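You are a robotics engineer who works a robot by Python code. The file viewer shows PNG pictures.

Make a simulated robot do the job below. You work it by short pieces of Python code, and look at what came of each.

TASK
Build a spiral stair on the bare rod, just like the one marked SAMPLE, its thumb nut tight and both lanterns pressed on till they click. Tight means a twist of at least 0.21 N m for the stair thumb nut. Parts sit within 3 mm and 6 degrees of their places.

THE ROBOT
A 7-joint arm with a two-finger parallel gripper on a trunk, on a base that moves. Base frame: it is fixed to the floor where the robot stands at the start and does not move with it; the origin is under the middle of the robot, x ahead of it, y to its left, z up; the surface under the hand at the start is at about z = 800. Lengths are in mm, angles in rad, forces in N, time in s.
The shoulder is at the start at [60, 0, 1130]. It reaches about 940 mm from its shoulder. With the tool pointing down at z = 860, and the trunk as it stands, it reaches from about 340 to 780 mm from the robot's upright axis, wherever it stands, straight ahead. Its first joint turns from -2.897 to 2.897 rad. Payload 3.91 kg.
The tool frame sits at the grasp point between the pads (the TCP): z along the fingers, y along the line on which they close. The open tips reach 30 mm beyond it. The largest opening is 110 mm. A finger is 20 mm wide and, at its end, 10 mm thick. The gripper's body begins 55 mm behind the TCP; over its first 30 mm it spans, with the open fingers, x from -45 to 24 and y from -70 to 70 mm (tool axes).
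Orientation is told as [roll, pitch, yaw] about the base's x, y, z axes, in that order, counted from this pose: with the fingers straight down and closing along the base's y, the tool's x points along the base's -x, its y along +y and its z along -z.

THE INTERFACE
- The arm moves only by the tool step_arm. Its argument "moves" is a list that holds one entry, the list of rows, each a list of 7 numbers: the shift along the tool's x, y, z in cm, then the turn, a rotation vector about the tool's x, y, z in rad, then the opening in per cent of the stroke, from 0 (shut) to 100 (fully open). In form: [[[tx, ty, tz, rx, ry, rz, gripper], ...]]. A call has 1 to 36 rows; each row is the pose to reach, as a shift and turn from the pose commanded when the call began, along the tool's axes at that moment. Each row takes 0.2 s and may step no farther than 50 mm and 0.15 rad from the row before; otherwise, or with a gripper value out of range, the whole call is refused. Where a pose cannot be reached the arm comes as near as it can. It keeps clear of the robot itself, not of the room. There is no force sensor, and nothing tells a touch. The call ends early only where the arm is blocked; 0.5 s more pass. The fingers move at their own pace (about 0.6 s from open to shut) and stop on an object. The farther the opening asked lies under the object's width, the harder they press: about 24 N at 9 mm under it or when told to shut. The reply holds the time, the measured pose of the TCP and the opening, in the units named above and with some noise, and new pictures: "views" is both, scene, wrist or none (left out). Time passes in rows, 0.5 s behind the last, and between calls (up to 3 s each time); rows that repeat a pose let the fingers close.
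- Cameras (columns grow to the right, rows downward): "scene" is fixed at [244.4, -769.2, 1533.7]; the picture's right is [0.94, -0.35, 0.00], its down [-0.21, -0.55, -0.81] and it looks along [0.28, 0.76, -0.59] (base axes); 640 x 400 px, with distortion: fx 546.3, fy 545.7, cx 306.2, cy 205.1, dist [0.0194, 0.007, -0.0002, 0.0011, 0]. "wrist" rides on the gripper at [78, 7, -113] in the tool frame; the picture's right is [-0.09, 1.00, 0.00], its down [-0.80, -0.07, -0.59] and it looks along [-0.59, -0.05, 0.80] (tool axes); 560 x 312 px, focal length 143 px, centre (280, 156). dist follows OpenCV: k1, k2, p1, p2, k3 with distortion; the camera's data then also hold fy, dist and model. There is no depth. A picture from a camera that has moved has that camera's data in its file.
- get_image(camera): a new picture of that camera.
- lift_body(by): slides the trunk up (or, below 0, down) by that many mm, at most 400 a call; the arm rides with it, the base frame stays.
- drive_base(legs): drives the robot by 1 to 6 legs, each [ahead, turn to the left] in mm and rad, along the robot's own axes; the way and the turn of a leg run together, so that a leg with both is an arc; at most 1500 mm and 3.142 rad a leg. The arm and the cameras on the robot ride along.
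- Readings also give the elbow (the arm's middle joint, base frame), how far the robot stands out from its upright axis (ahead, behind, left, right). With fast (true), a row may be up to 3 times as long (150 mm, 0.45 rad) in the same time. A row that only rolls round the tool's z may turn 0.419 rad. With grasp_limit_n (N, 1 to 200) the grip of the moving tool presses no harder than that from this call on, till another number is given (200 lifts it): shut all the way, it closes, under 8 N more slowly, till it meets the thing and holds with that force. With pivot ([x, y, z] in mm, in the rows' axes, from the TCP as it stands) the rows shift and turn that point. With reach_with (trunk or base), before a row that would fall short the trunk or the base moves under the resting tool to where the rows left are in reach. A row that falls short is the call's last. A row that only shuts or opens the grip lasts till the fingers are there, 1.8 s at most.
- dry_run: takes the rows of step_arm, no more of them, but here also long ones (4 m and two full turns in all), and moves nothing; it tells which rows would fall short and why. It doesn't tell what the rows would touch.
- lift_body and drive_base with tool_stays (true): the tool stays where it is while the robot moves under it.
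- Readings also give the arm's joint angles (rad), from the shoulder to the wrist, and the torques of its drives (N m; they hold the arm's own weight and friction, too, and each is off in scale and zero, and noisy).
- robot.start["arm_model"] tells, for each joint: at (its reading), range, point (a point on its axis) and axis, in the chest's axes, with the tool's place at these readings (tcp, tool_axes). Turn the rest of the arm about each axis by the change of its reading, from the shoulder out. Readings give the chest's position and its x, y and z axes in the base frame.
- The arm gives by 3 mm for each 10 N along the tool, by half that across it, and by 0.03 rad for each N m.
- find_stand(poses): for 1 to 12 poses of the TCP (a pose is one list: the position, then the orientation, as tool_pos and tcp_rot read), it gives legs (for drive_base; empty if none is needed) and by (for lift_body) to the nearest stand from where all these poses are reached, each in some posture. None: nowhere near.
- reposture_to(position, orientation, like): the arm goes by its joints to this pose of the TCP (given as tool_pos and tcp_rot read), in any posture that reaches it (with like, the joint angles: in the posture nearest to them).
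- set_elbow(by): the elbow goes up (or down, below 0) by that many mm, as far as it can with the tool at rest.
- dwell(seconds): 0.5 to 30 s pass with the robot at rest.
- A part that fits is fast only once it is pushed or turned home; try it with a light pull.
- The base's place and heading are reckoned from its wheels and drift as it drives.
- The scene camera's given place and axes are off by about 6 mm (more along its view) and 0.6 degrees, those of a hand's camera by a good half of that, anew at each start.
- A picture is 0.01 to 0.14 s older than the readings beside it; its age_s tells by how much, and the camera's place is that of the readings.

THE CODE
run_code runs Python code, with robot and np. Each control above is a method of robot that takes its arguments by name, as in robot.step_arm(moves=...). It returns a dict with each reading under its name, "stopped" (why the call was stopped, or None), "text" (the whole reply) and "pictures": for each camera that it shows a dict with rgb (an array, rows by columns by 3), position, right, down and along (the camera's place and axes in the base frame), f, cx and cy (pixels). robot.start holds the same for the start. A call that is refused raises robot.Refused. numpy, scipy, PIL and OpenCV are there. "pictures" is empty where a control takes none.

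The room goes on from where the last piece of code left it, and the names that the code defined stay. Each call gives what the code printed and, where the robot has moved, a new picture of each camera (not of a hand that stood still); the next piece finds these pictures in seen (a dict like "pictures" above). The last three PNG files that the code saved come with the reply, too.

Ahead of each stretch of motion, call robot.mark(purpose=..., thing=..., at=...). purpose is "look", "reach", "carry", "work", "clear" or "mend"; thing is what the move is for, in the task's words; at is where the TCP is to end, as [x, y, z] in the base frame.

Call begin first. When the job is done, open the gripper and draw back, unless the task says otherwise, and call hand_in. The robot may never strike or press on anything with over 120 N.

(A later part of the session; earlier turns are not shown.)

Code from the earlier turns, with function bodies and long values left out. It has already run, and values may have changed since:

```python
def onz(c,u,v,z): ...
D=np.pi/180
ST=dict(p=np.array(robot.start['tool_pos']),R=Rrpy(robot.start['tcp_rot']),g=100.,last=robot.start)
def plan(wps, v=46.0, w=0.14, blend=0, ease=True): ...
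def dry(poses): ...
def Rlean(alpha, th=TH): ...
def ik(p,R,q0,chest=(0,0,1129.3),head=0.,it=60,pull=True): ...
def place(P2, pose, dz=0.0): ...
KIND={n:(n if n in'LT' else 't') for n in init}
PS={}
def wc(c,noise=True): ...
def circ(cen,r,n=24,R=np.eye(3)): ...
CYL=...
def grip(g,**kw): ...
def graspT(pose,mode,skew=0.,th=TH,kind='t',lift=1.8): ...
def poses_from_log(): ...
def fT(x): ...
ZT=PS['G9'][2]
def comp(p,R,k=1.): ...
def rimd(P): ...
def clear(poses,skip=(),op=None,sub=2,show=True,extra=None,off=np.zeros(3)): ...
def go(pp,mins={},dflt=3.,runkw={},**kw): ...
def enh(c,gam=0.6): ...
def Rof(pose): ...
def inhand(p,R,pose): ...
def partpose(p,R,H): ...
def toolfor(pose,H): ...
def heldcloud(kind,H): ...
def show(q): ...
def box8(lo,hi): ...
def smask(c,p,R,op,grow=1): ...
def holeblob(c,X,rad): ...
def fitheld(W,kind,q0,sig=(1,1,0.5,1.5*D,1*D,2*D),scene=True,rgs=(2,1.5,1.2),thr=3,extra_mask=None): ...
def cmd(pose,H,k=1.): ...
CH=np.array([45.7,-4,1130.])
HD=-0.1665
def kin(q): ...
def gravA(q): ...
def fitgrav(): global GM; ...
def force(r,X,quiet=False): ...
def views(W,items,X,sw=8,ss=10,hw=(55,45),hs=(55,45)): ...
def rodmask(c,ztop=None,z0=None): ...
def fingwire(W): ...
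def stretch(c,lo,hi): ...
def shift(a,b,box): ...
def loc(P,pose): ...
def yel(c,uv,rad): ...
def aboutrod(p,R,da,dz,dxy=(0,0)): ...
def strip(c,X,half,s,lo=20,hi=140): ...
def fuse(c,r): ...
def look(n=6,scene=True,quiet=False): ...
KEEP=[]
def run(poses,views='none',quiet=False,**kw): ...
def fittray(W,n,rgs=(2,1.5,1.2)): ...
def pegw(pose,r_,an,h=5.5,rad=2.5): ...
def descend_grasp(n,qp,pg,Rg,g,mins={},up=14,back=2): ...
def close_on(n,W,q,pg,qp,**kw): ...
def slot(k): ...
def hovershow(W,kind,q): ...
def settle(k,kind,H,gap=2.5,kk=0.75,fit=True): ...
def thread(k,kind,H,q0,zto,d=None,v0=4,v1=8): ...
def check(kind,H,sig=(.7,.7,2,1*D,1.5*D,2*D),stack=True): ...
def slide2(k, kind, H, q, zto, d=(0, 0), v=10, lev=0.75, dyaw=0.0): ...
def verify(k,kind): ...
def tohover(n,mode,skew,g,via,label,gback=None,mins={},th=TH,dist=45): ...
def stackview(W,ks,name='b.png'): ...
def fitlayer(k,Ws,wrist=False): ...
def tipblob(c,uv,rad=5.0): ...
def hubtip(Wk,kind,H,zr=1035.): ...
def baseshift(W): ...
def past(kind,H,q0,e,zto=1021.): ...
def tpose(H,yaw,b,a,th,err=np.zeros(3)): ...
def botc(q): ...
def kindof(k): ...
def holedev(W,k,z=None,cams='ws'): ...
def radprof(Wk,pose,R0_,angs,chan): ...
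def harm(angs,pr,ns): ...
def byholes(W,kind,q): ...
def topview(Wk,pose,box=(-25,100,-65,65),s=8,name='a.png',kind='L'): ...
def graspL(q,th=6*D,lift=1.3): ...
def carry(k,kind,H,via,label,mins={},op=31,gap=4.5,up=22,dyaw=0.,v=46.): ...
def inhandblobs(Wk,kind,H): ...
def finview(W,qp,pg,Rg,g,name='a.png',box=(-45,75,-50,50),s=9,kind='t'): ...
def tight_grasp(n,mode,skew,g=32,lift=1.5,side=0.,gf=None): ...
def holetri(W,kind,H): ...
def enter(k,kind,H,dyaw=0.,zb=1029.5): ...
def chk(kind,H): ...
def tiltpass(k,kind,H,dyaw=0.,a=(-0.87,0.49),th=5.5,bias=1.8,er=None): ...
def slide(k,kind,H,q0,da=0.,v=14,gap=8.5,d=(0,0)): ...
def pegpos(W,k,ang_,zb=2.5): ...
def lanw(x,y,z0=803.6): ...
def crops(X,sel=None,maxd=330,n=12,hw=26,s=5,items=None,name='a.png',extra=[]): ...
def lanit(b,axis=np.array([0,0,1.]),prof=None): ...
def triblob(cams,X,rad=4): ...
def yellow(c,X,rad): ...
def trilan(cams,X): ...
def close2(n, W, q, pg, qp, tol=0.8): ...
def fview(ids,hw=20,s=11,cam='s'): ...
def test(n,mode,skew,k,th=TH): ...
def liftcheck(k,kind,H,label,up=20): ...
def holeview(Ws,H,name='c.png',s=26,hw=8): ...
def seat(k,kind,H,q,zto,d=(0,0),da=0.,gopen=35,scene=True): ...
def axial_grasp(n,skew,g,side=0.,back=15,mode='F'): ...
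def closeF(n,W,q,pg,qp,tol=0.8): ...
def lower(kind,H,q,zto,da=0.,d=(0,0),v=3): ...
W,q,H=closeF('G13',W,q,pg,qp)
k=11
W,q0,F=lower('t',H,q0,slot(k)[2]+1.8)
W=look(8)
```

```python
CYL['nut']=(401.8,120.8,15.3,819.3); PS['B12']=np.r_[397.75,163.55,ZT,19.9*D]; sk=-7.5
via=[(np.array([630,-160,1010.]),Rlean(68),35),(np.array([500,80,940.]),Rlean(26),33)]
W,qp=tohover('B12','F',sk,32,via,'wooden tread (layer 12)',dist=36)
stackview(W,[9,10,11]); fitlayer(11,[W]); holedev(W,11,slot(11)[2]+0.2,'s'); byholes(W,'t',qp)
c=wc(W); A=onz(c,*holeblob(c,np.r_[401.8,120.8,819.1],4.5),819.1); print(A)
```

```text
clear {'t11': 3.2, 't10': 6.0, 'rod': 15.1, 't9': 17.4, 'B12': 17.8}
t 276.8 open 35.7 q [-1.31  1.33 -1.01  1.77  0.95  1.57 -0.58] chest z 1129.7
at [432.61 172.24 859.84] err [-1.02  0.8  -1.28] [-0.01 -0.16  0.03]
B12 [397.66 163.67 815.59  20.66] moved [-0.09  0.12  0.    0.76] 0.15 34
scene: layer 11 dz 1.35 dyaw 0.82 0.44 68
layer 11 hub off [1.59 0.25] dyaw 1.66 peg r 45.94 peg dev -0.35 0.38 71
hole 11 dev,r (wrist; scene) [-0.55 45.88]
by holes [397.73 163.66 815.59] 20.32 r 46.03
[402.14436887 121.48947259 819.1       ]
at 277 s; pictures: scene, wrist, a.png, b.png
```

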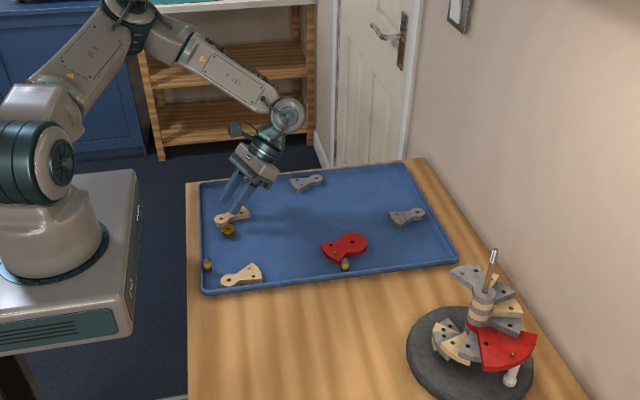

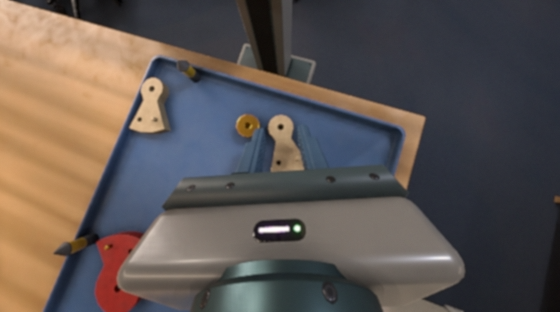

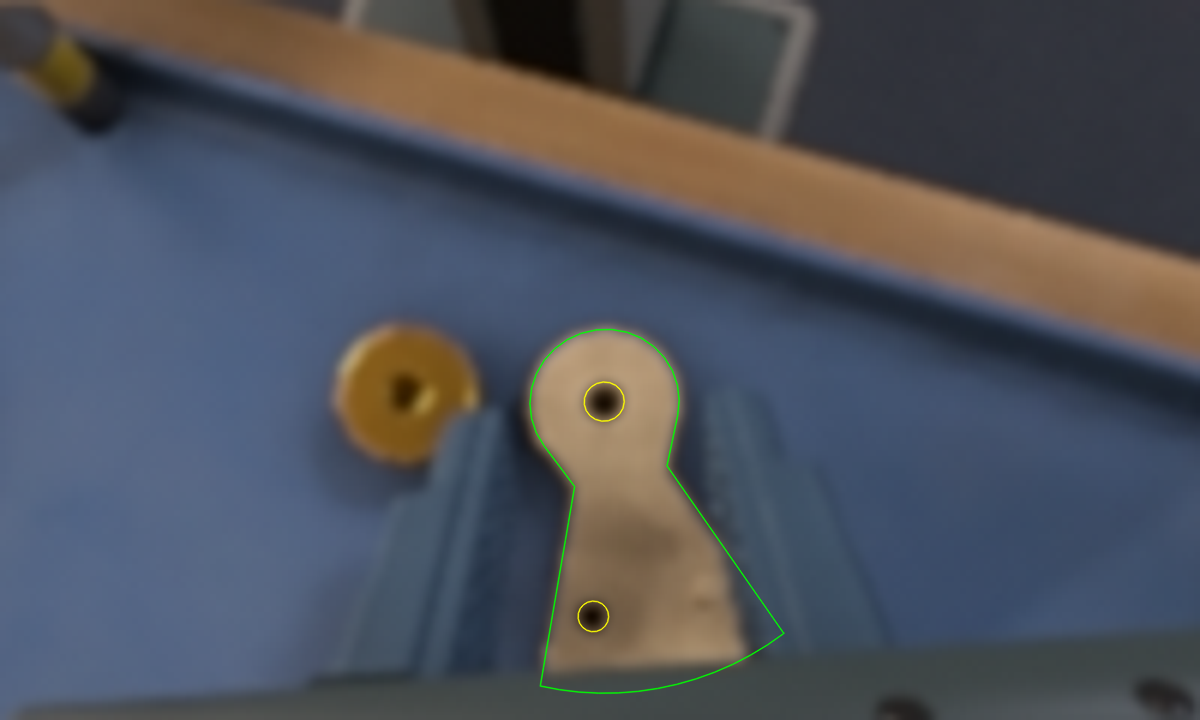

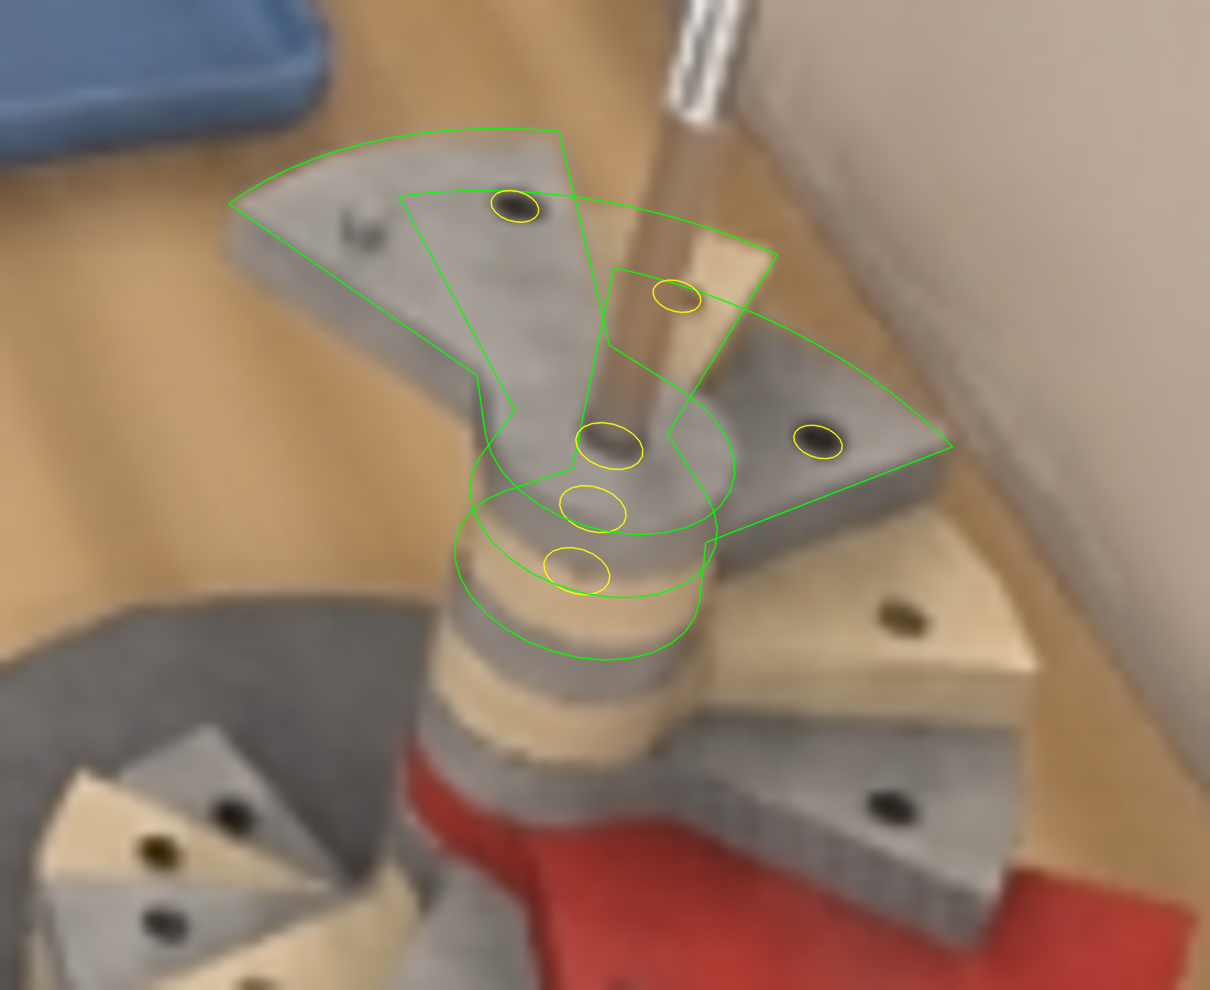

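```python
n='B12'; PS[n]=np.r_[397.7,163.65,ZT,20.3*D]; CYL['nut']=(402.0,121.5,15.3,817.8); g=32; side=1.5; back=15
pg,Rg=graspT(PS[n],'F',sk,lift=1.5); pg=pg+side*Rg[:,1]; pc,Rc=comp(pg,Rg,1.); pc[2]-=1.2
r=go(plan([(pc-back*Rg[:,2],Rc,g,14)],blend=0.8),{n:0.3,'nut':0.3},off=ST['err']+[0,0,1.2]); W=look(); q=fittray(W,n); qh=byholes(W,'t',q)
q[:2]=(q[:2]+qh[:2])/2; q[3]=0.5*q[3]+0.5*PS[n][3]; PS[n]=q
pg,_=graspT(q,'F',sk,lift=1.5); pg=pg+side*Rg[:,1]; d=pg-W['p']; print('corr',(d-back*Rg[:,2]).round(2),'lateral',(d@Rg[:,1]).round(2))
finview(W,q,pg,W['R'],W['op']/1.1,box=(-45,60,-65,45),s=9)
```

```text
clear {'B12': 3.0, 'nut': 4.9, 'floor': 12.7}
t 277.9 open 35.7 q [-1.31  1.34 -0.98  1.79  0.96  1.54 -0.6 ] chest z 1129.7
at [420.44 170.04 845.49] err [-0.05  0.7   0.18] [0.18 0.07 0.21]
B12 [398.03 162.93 815.59  20.61] moved [ 0.33 -0.72  0.    0.31] 0.19 30
by holes [398.12 163.04 815.59] 19.1 r 45.41
corr [-0.59 -0.54 -0.26] lateral -0.39
at 278 s; pictures: scene, wrist, a.png
```

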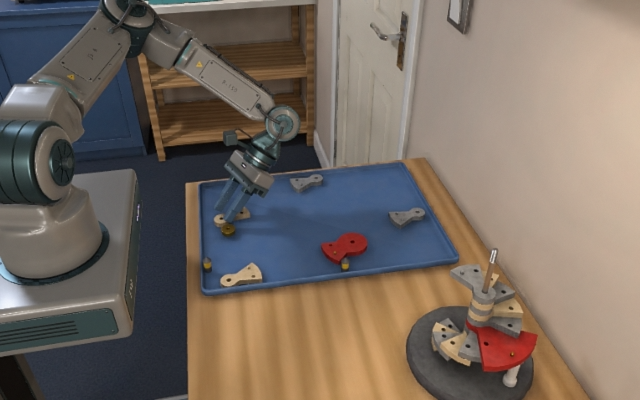

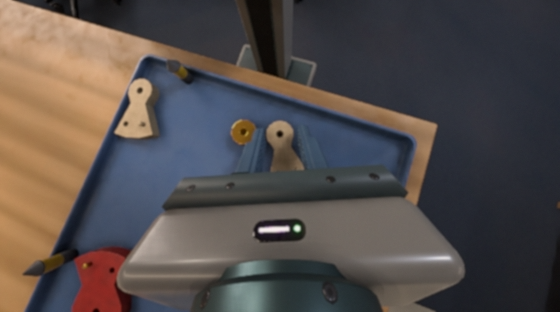

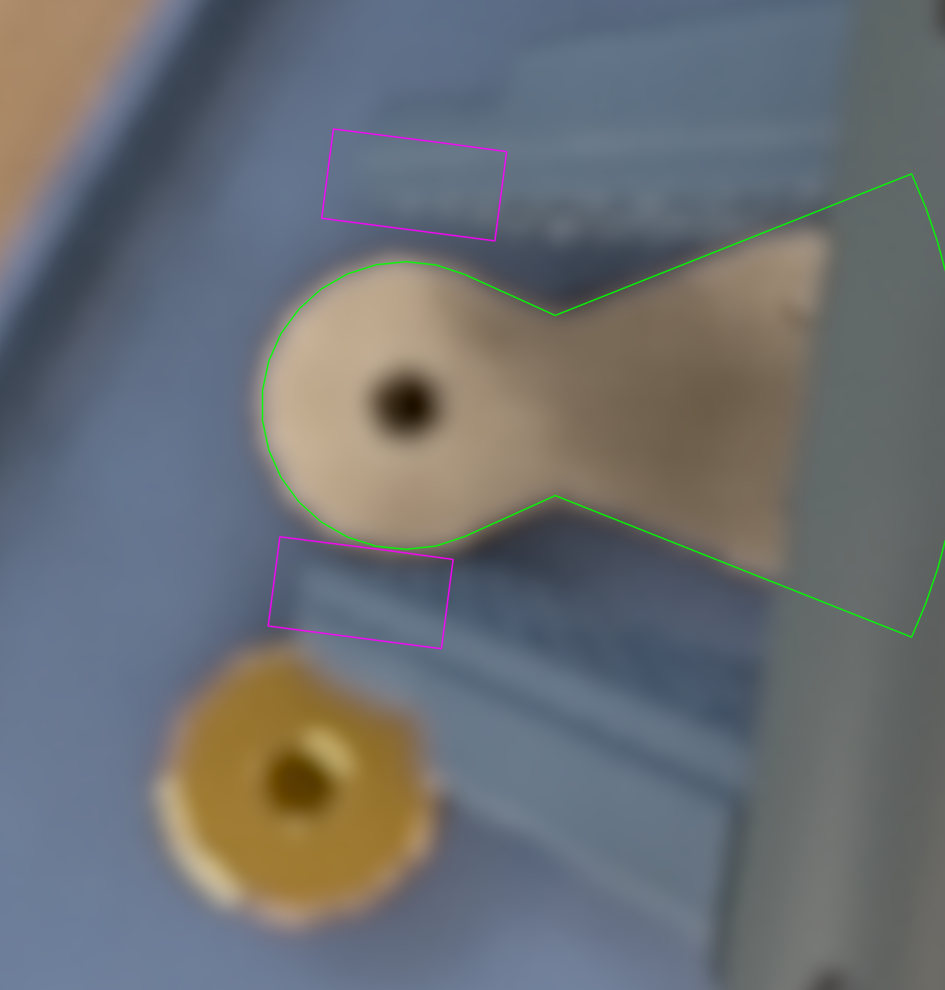

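```python
qp=q.copy(); pc=ST['p']+d-0.15*Rg[:,1]
r=go(plan([(pc-(back-3)*Rg[:,2],Rc,g,3),(pc,Rc,g,4)],blend=0.6),{'floor':0.8,n:-0.3,'nut':-0.3},off=ST['err']); W=look(); print('off target',(W['p']-pg).round(2)); force(r,pg)
q=fittray(W,n); finview(W,q,W['p'],W['R'],W['op']/1.1,box=(-45,60,-65,45),s=9)
```

```text
clear {'nut': -0.2, 'B12': 0.3, 'floor': 1.5, 'rim': 18.5}
t 279.6 open 35.7 q [-1.33  1.36 -0.97  1.82  0.99  1.52 -0.62] chest z 1129.0
at [410.58 166.56 834.3 ] err [0.43 0.13 0.41] [0.12 0.05 0.13]
off target [ 0.52 -0.72  0.23]
F on hand [ 0.3 -0.5 -0.2] dtau [-0.34 -0.58  0.19  0.14  0.03  0.03 -0.02]
B12 [397.92 162.68 815.59  20.61] moved [-0.15 -0.3   0.    0.15] 0.19 22
at 280 s; pictures: scene, wrist, a.png
```

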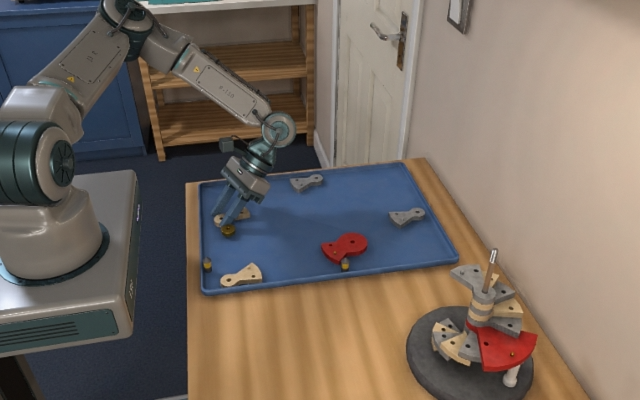

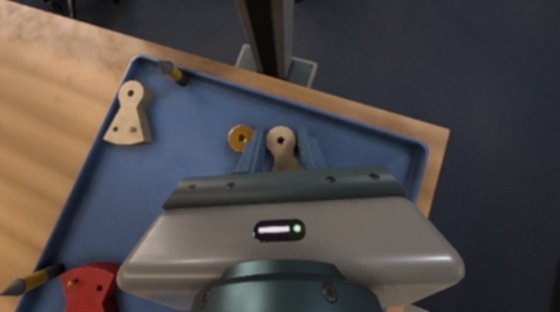

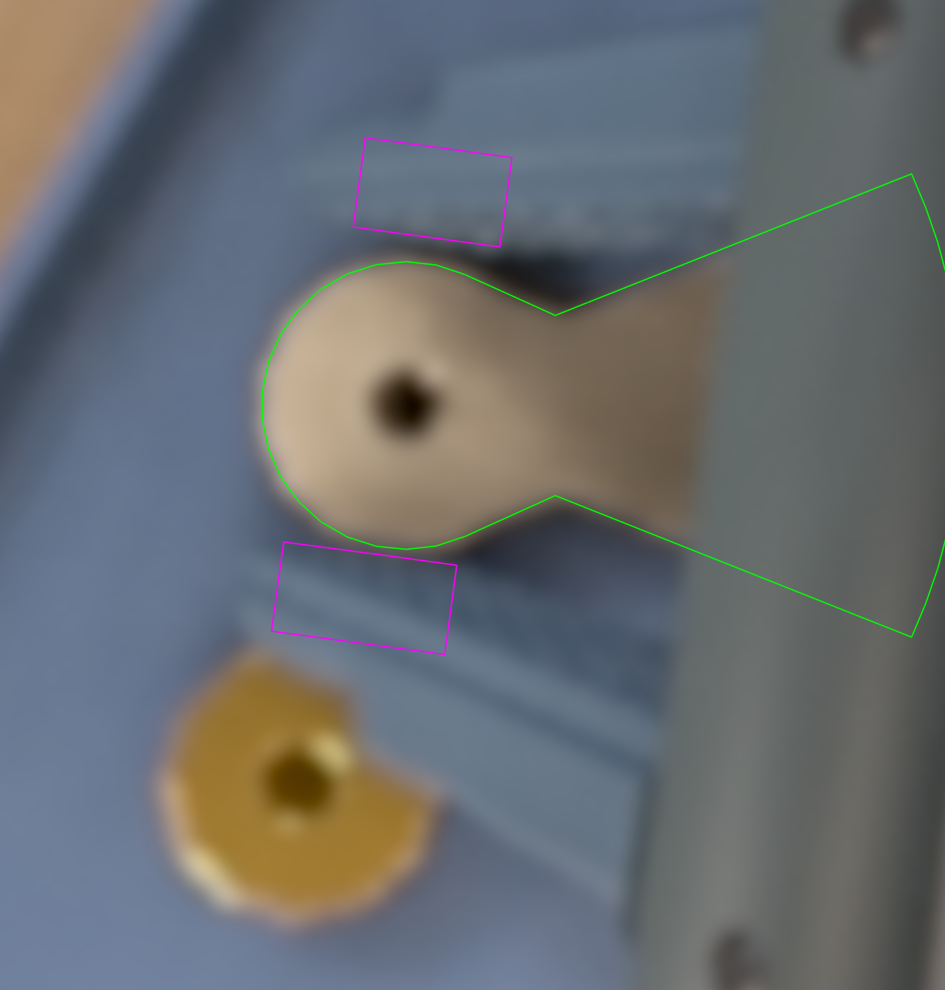

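```python
qp[3]=20.4*D
W,q,H=closeF(n,W,q,W['p']-np.r_[q[:2]-qp[:2],0],qp)
finview(W,q,W['p'],W['R'],W['op']/1.1); print('skew',(np.arctan2(-W['R'][1,2],-W['R'][0,2])-q[3])/D)
```

```text
centre by [0. 0. 0.]
t 280.2 open 30.7 q [-1.33  1.36 -0.97  1.82  0.99  1.52 -0.62] chest z 1129.0
at [410.76 166.81 834.29] err [0.61 0.38 0.4 ] [0.13 0.03 0.16]
[398.2  163.94 815.59  20.2 ] 18 [398.35 164.24 815.59]
scene hole moved [-0.04  0.04]
H [-3.08  0.08 22.44] corner z 805.34
skew -7.577701851314672
at 280 s; pictures: scene, wrist, a.png
```

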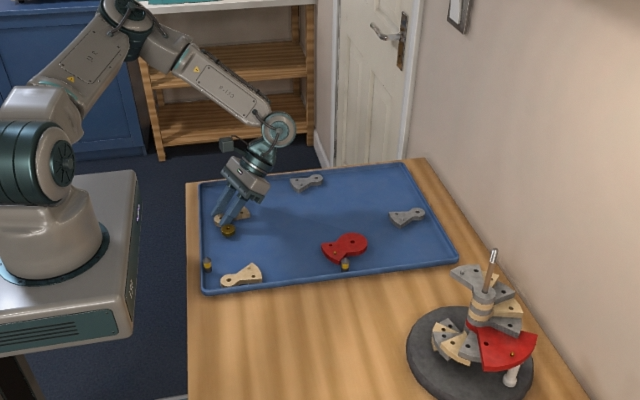

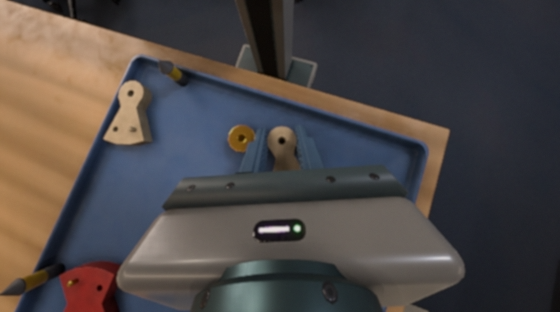

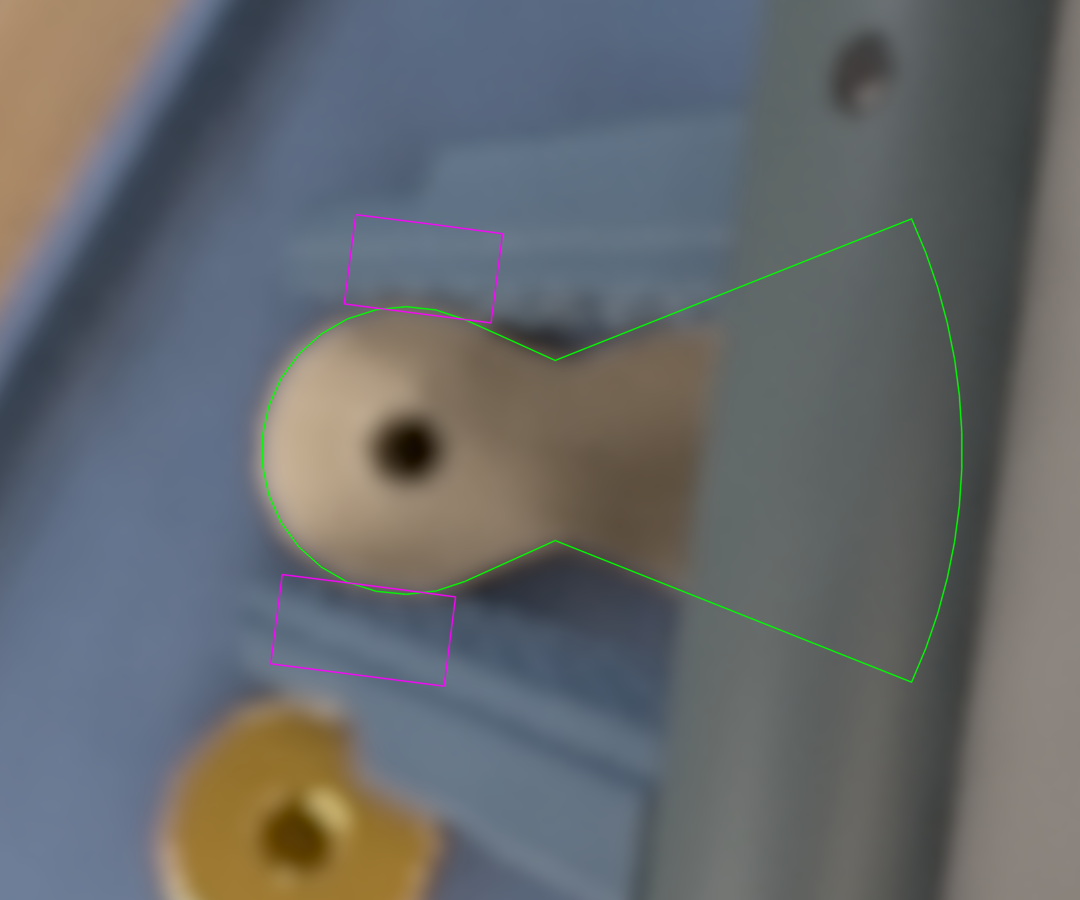

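```python
del PS['B12']; RO=np.array([0,0.2]); k=12; dy=-0.4*D
via=[(np.array([480,60,950.]),Rlean(32),0),(np.array([600,-180,1075.]),Rlean(78),0)]
W,q0=carry(k,'t',H,via,'wooden tread (layer 12)',dyaw=dy,mins={'nut':0.5})
print(W['op'],inhandblobs(W,'t',H)); holeview([W],H)
views(W,[('t',q0)],place(np.array([[20.,0]]),q0)[0])
```

```text
held-rod 20.6 rows 20
clear {'nut': 1.3, 'floor': 4.3, 'rod': 12.8}
t 284.7 open 30.7 q [-0.48  0.9  -0.98  1.57  0.23  0.49 -2.32] chest z 1129.5
at [ 685.89 -310.82 1069.81] err [0.19 0.28 0.21] [ 0.04 -0.05  0.05]
by H [ 689.71 -323.   1051.1   115.35   -0.06   -0.02]
30.7 [-0.04 -1.28 -0.08  3.57]
px per mm: +x [-21.  -5.] +y [-5.2 20.8]
at 285 s; pictures: scene, wrist, c.png, a.png, b.png
```

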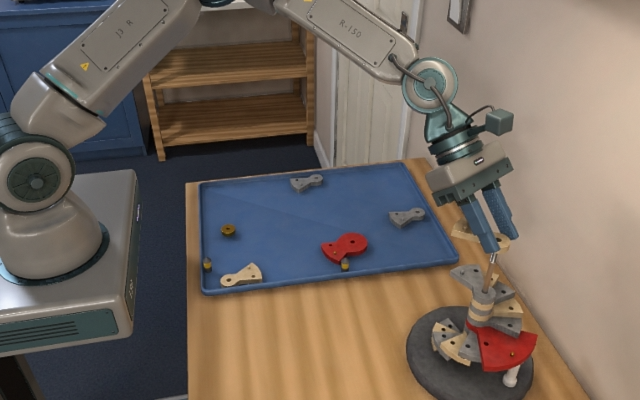

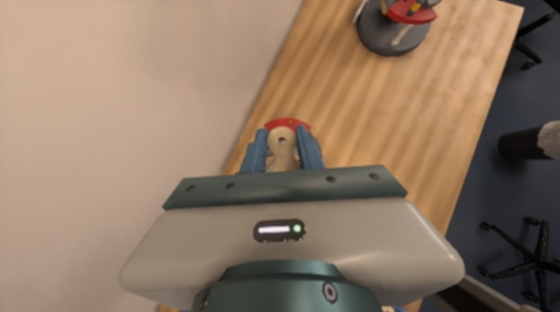

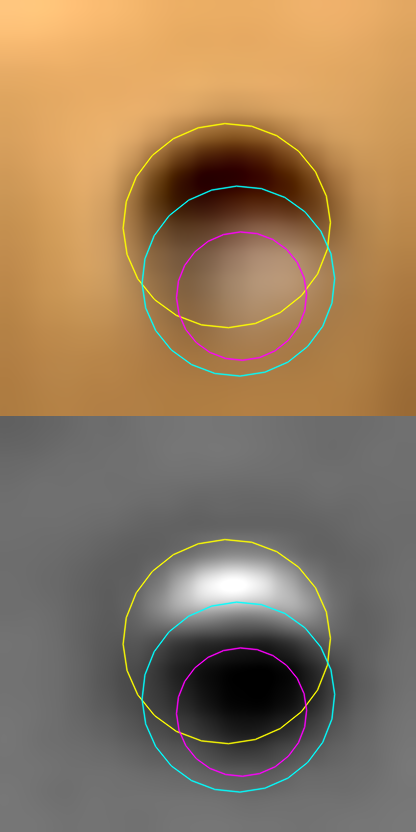

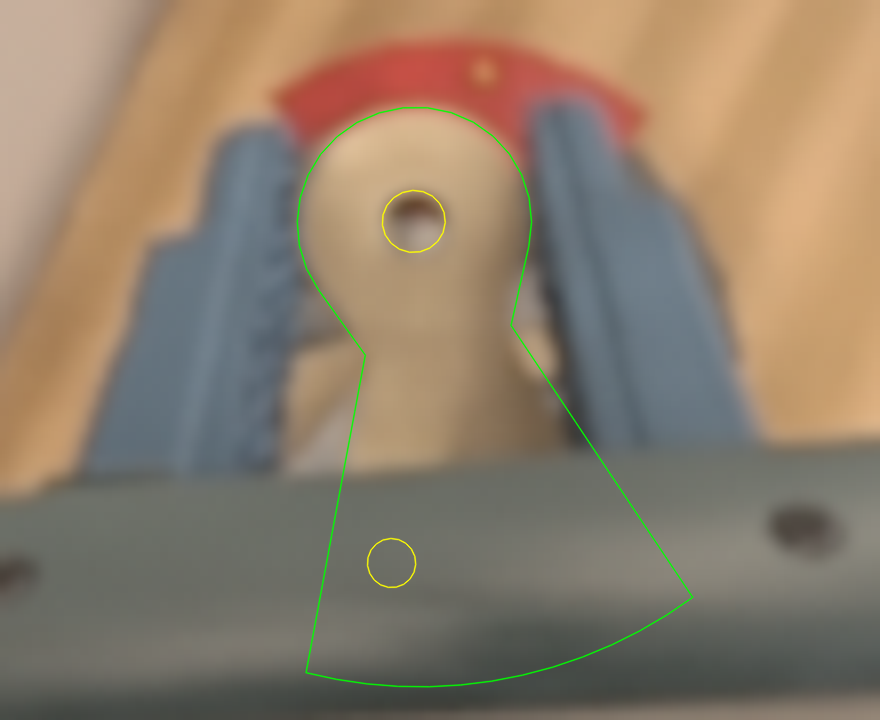

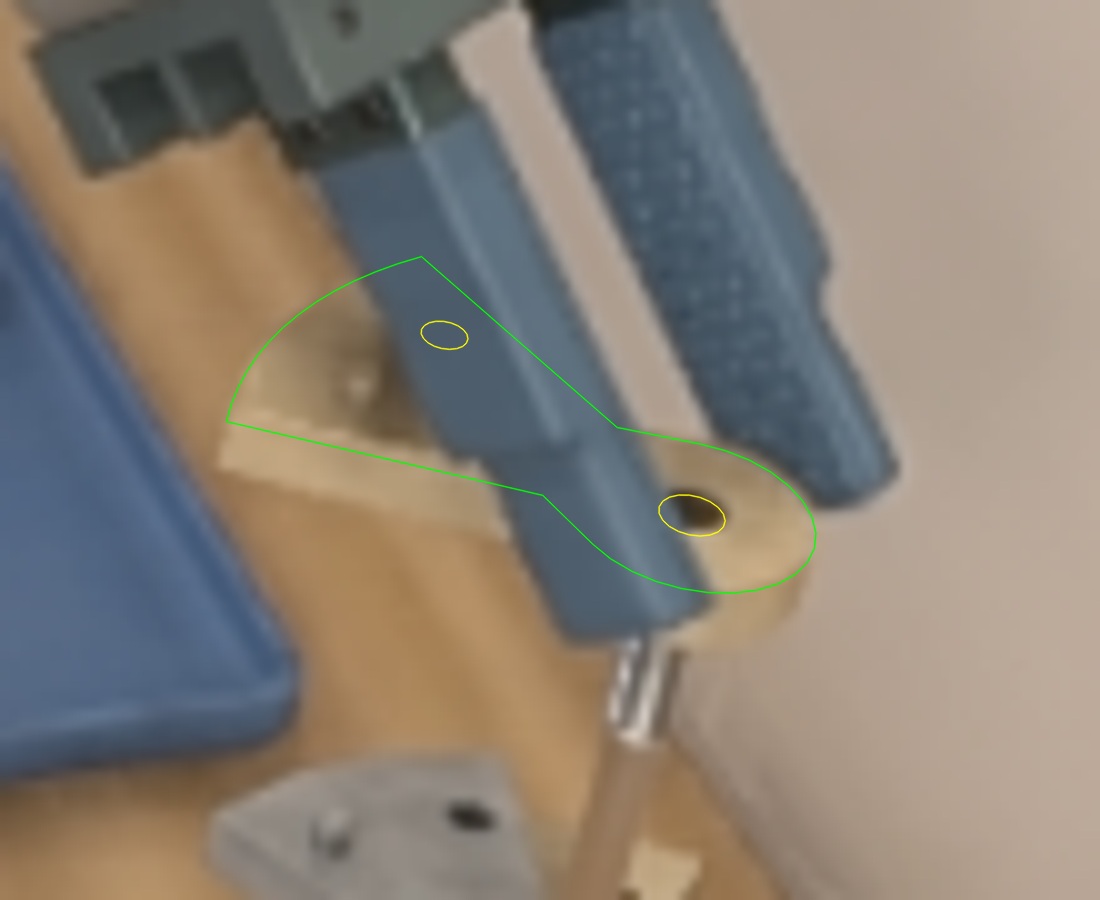

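```python
RO=np.array([0.05,-0.4]); Wp=W
W,q0,d,F=enter(k,'t',H,dy)
assert abs(botc(q0)[2]-1029.5)<1.5 and F[2]<6
W,q0,d,F=tiltpass(k,'t',H,dy)
views(W,[('t',q0)],place(np.array([[20.,0]]),q0)[0]); holedev(Wp,11,slot(11)[2]+0.2,'s'); pegpos(Wp,11,15)
```

```text
clear {'rod': 11.3}
t 285.9 open 30.7 q [-0.47  0.91 -0.97  1.58  0.23  0.48 -2.32] chest z 1129.5
at [ 684.9  -310.93 1061.02] err [-0.59  0.65  1.14] [ 0.11 -0.04  0.08]
by H [ 688.71 -323.1  1042.3   115.34   -0.04   -0.07] bottom [-0.68 -0.08 18.3 ]
F on hand [ 0.4 -1.  -1.2] dtau [-0.53 -0.71 -0.14  0.19 -0.02 -0.05  0.04]
hole off by H: radial 2.63, turn -1.73 deg, droop -3.68 deg [-1.6 -2.5 -6.4 -1.9]
clear {'rod': 8.5}
t 288.2 open 30.7 q [-0.46  0.94 -0.94  1.59  0.22  0.44 -2.3 ] chest z 1129.5
at [ 685.44 -310.81 1039.08] err [-0.57  1.05  1.8 ] [-0.1   0.1   0.24]
by H [ 689.26 -323.02 1020.39  115.54    0.14    0.05] bottom [-0.16 -0.04 -3.61]
F on hand [ 0.6 -1.  -1.2] dtau [-0.56 -0.04 -0.25 -0.27 -0.05  0.09  0.05]
hole off by H: radial 2.29, turn -0.36 deg, droop -3.31 deg [-1.6 -2.6 -6.6 -1.9]
hole 11 dev,r (wrist; scene) [-0.41 45.89]
at 288 s; pictures: scene, wrist, a.png, b.png, c.png
```

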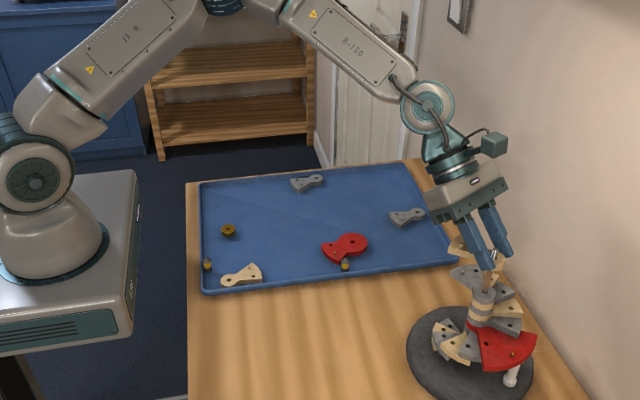

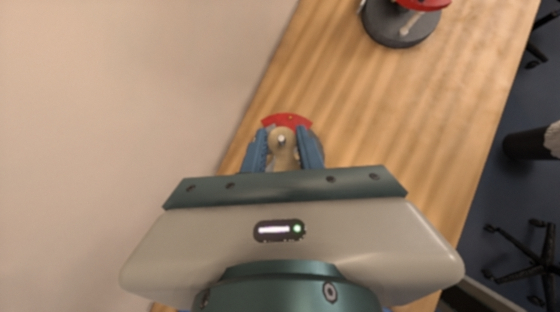

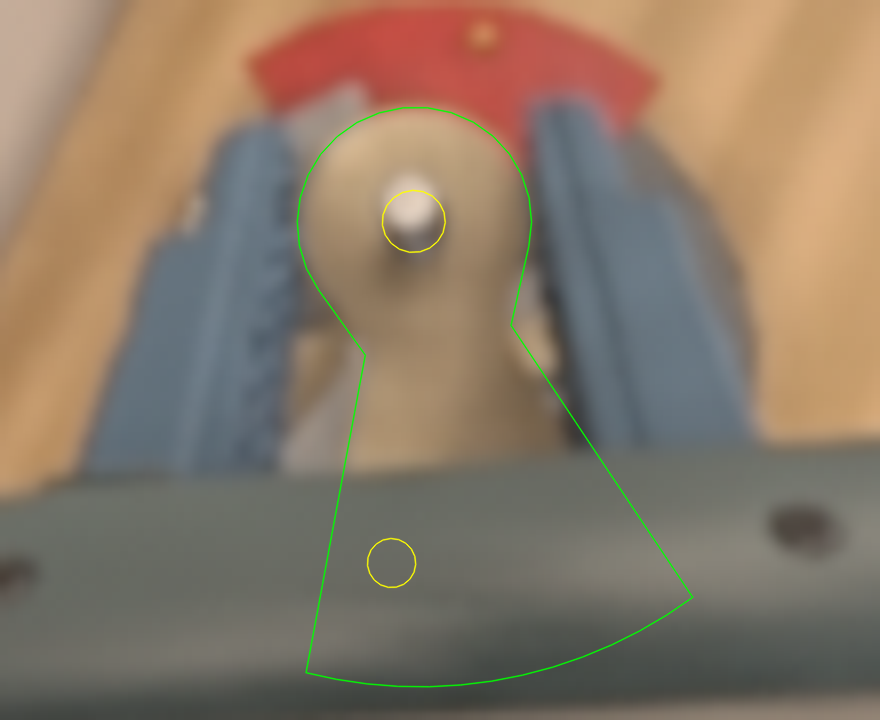

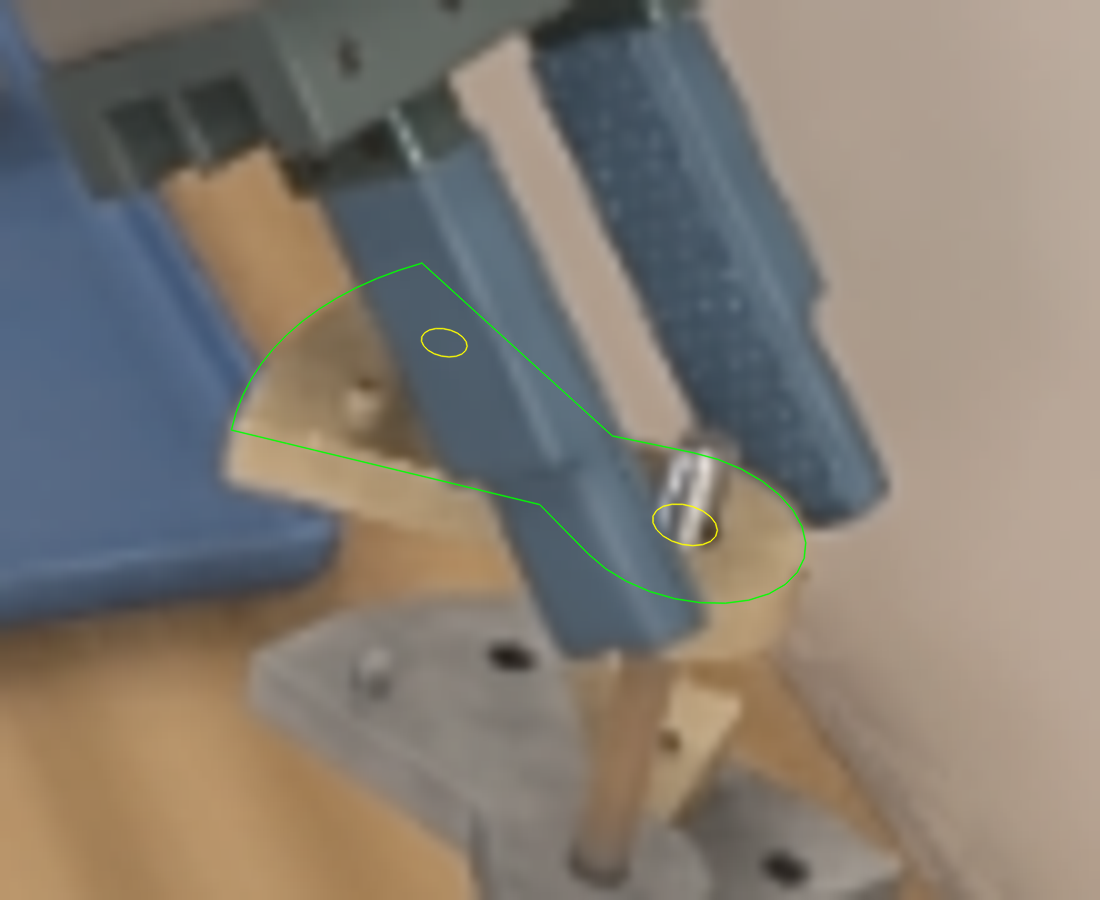

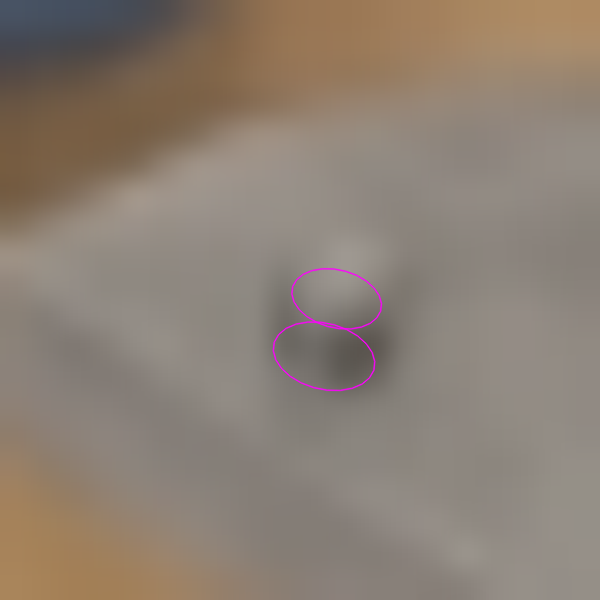

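```python
p,R=aboutrod(ST['p'],ST['R'],-0.5*D,slot(k)[2]+8.5-q0[2],(0,-0.2)); p2=p+[0,0,-5.8]
r=go(plan([(p,R,0,14),(p2,R,0,3)],blend=1.0),dict(t11=0.3,t10=0.3),op=30.7,off=ST['err']); W=look(); q0=partpose(W['p'],W['R'],H); print(show(q0),slot(k)[2]); force(r,q0[:3])
views(W,[('t',q0)],place(np.array([[20.,0]]),q0)[0],hw=(62,45),hs=(45,35),ss=13)
```

```text
clear {'t11': 4.4, 'rod': 11.2, 't10': 16.4}
t 289.9 open 30.7 q [-0.44  1.03 -0.91  1.6   0.27  0.36 -2.27] chest z 1129.5
at [ 686.4  -311.11  985.1 ] err [0.29 0.92 2.21] [0.05 0.07 0.2 ]
[ 690.11 -323.31  966.38  115.      0.04   -0.07] 963.3
F on hand [-1.4  3.5  2.7] dtau [ 1.75  1.12 -0.15 -0.03 -0.11 -0.11  0.  ]
at 290 s; pictures: scene, wrist, a.png, b.png
```

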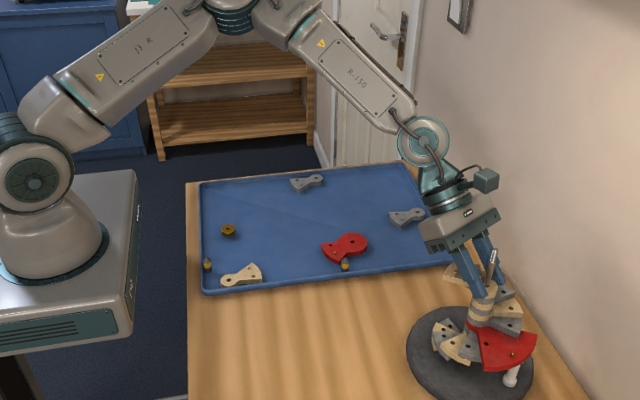

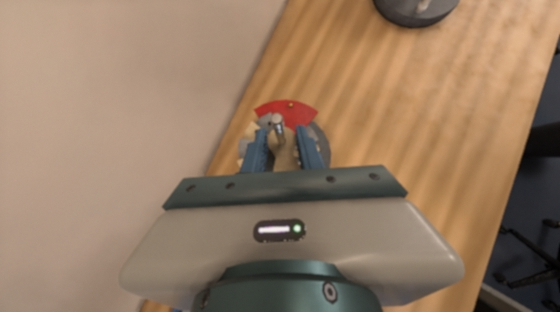

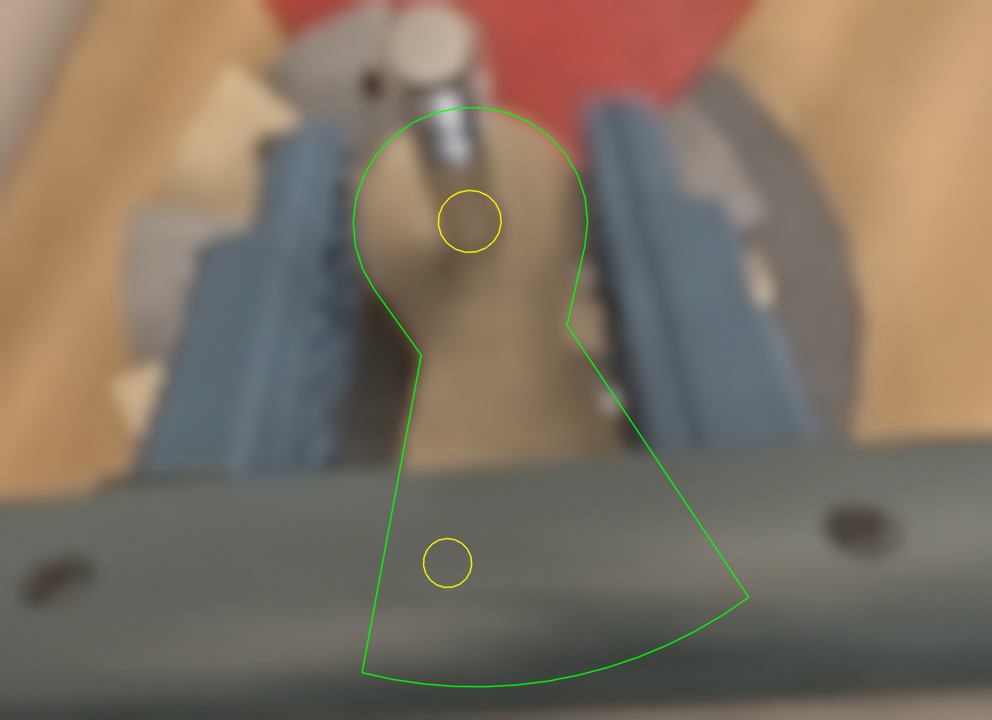

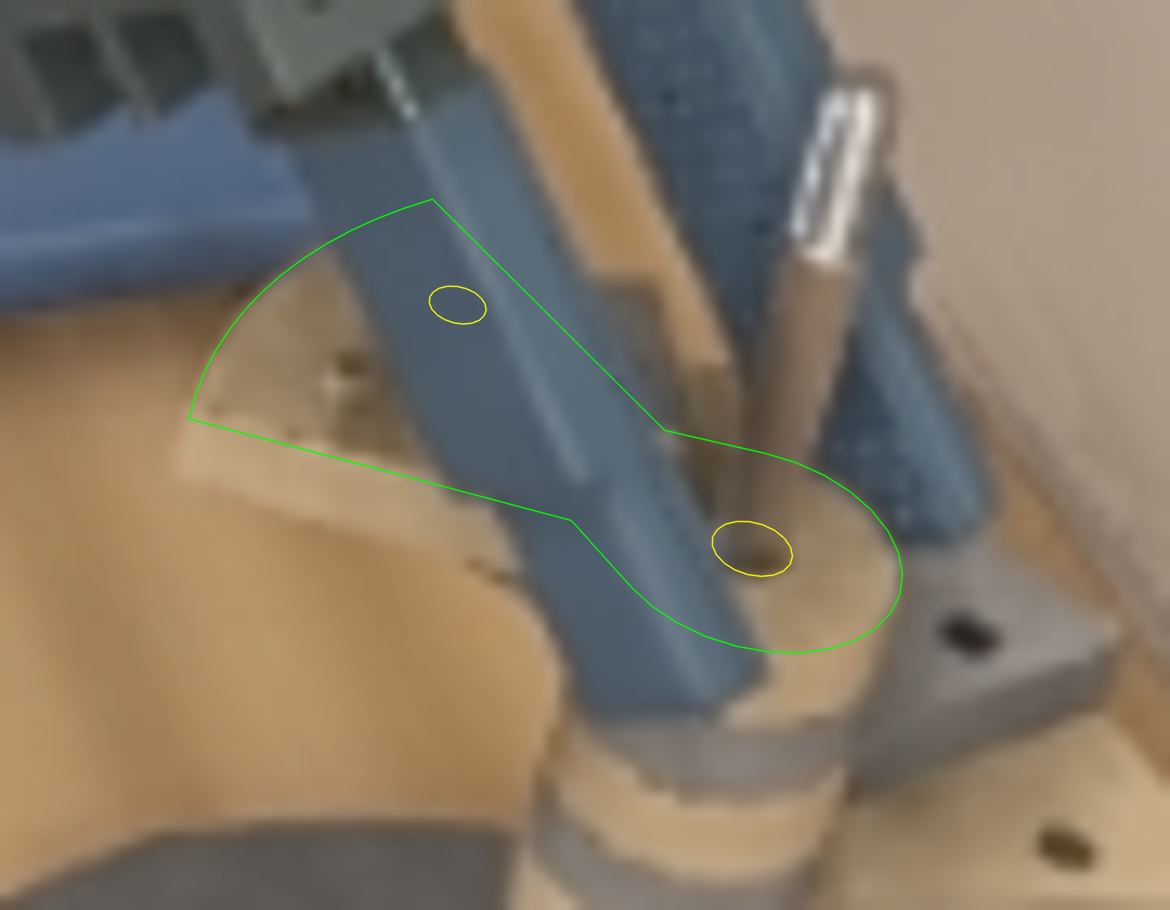

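```python
robot.mark(purpose='clear',thing='wooden tread (layer 12)',at=list(map(float,ST['p']-45*ST['R'][:,2])))
r=grip(35); W=look(8); PS['t12']=slot(12); KIND['t12']='t'
views(W,[('t',slot(12))],place(np.array([[20.,0]]),slot(12))[0],hw=(62,45),hs=(45,35),ss=13)
for n,k_,sk in (('G6',13,-7.5),('G3',13,-7.5)):
    L_=test(n,'F',sk,k_); pg,Rg=graspT(PS[n],'F',sk)
    via=[(np.array([620,-150,1010.]),Rlean(125),35),(np.r_[(pg[:2]*0.75+0.25*np.array([620,-150]))-[40,0],930.],Rlean(165),33)]
    pp=plan([(ST['p']-45*ST['R'][:,2],ST['R'],35,25)]+via+[(pg-45*Rg[:,2],Rg,35,35)],blend=2); print(len(pp)); clear(pp,off=ST['err']); print(dry(pp))
    q=np.array(ST['last']['joint angles'])
    for i,(p,R,g) in enumerate(pp+[(pg,Rg,0)]):
        q,e1,e2=ik(p,R,q,CH,HD,pull=False)
        if i%3==0 or i==len(pp): print(i,p.round(0),q.round(2),round(e1,1))
```

```text
t 291.3 open 38.6 q [-0.44  1.03 -0.91  1.6   0.26  0.36 -2.26] chest z 1129.5
at [ 685.9  -310.67  984.03] err [-0.21  1.36  1.14] [0.1  0.15 0.16]
G6 13 tray clear {'rim': 1.4, 'floor': 1.8, 'G6': 2.2}
  rod clear {'t12': 1.8, 'rod': 11.4, 't11': 13.8}
17
clear {'t12': 3.1, 't11': 7.1, 'rod': 14.9, 't10': 18.3}
every row is in reach
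0 [ 685. -308.  988.] [-0.45  1.02 -0.91  1.6   0.26  0.37 -2.26] 0.0
3 [ 656. -234. 1014.] [-0.66  0.89 -0.96  1.83  0.22  0.28 -2.28] 0.0
6 [ 615. -107.  998.] [-0.95  0.77 -0.95  2.13  0.18  0.04 -2.33] 0.0
9 [601.  25. 962.] [-1.16  0.79 -0.87  2.22  0.17 -0.12 -2.33] 0.0
12 [590. 148. 922.] [-1.3   0.87 -0.76  2.18  0.17 -0.21 -2.34] 0.0
15 [599. 229. 873.] [-1.33  1.   -0.66  2.03  0.16 -0.24 -2.34] 0.0
17 [631. 236. 834.] [-1.24  1.11 -0.62  1.9   0.15 -0.25 -2.34] 0.0
G3 13 tray clear {'floor': 1.8, 'G3': 2.2, 'rim': 13.3}
  rod clear {'t12': 1.8, 'rod': 11.4, 't11': 13.8}
15
clear {'t12': 3.1, 't11': 7.1, 'rod': 14.9, 't10': 18.2}
every row is in reach
0 [ 685. -308.  988.] [-0.45  1.02 -0.91  1.6   0.26  0.37 -2.26] 0.0
3 [ 657. -237. 1014.] [-0.65  0.89 -0.96  1.82  0.23  0.29 -2.28] 0.0
6 [ 635. -126.  996.] [-0.85  0.77 -0.89  2.07  0.16  0.04 -2.37] 0.0
9 [684. -45. 949.] [-0.71  0.79 -0.61  2.01  0.   -0.18 -2.49] 0.0
12 [738.  19. 890.] [-0.59  0.93 -0.41  1.82 -0.15 -0.26 -2.55] 0.0
15 [786.  34. 834.] [-0.52  1.11 -0.34  1.59 -0.18 -0.23 -2.55] 0.0
at 291 s; pictures: scene, wrist, a.png, b.png
```

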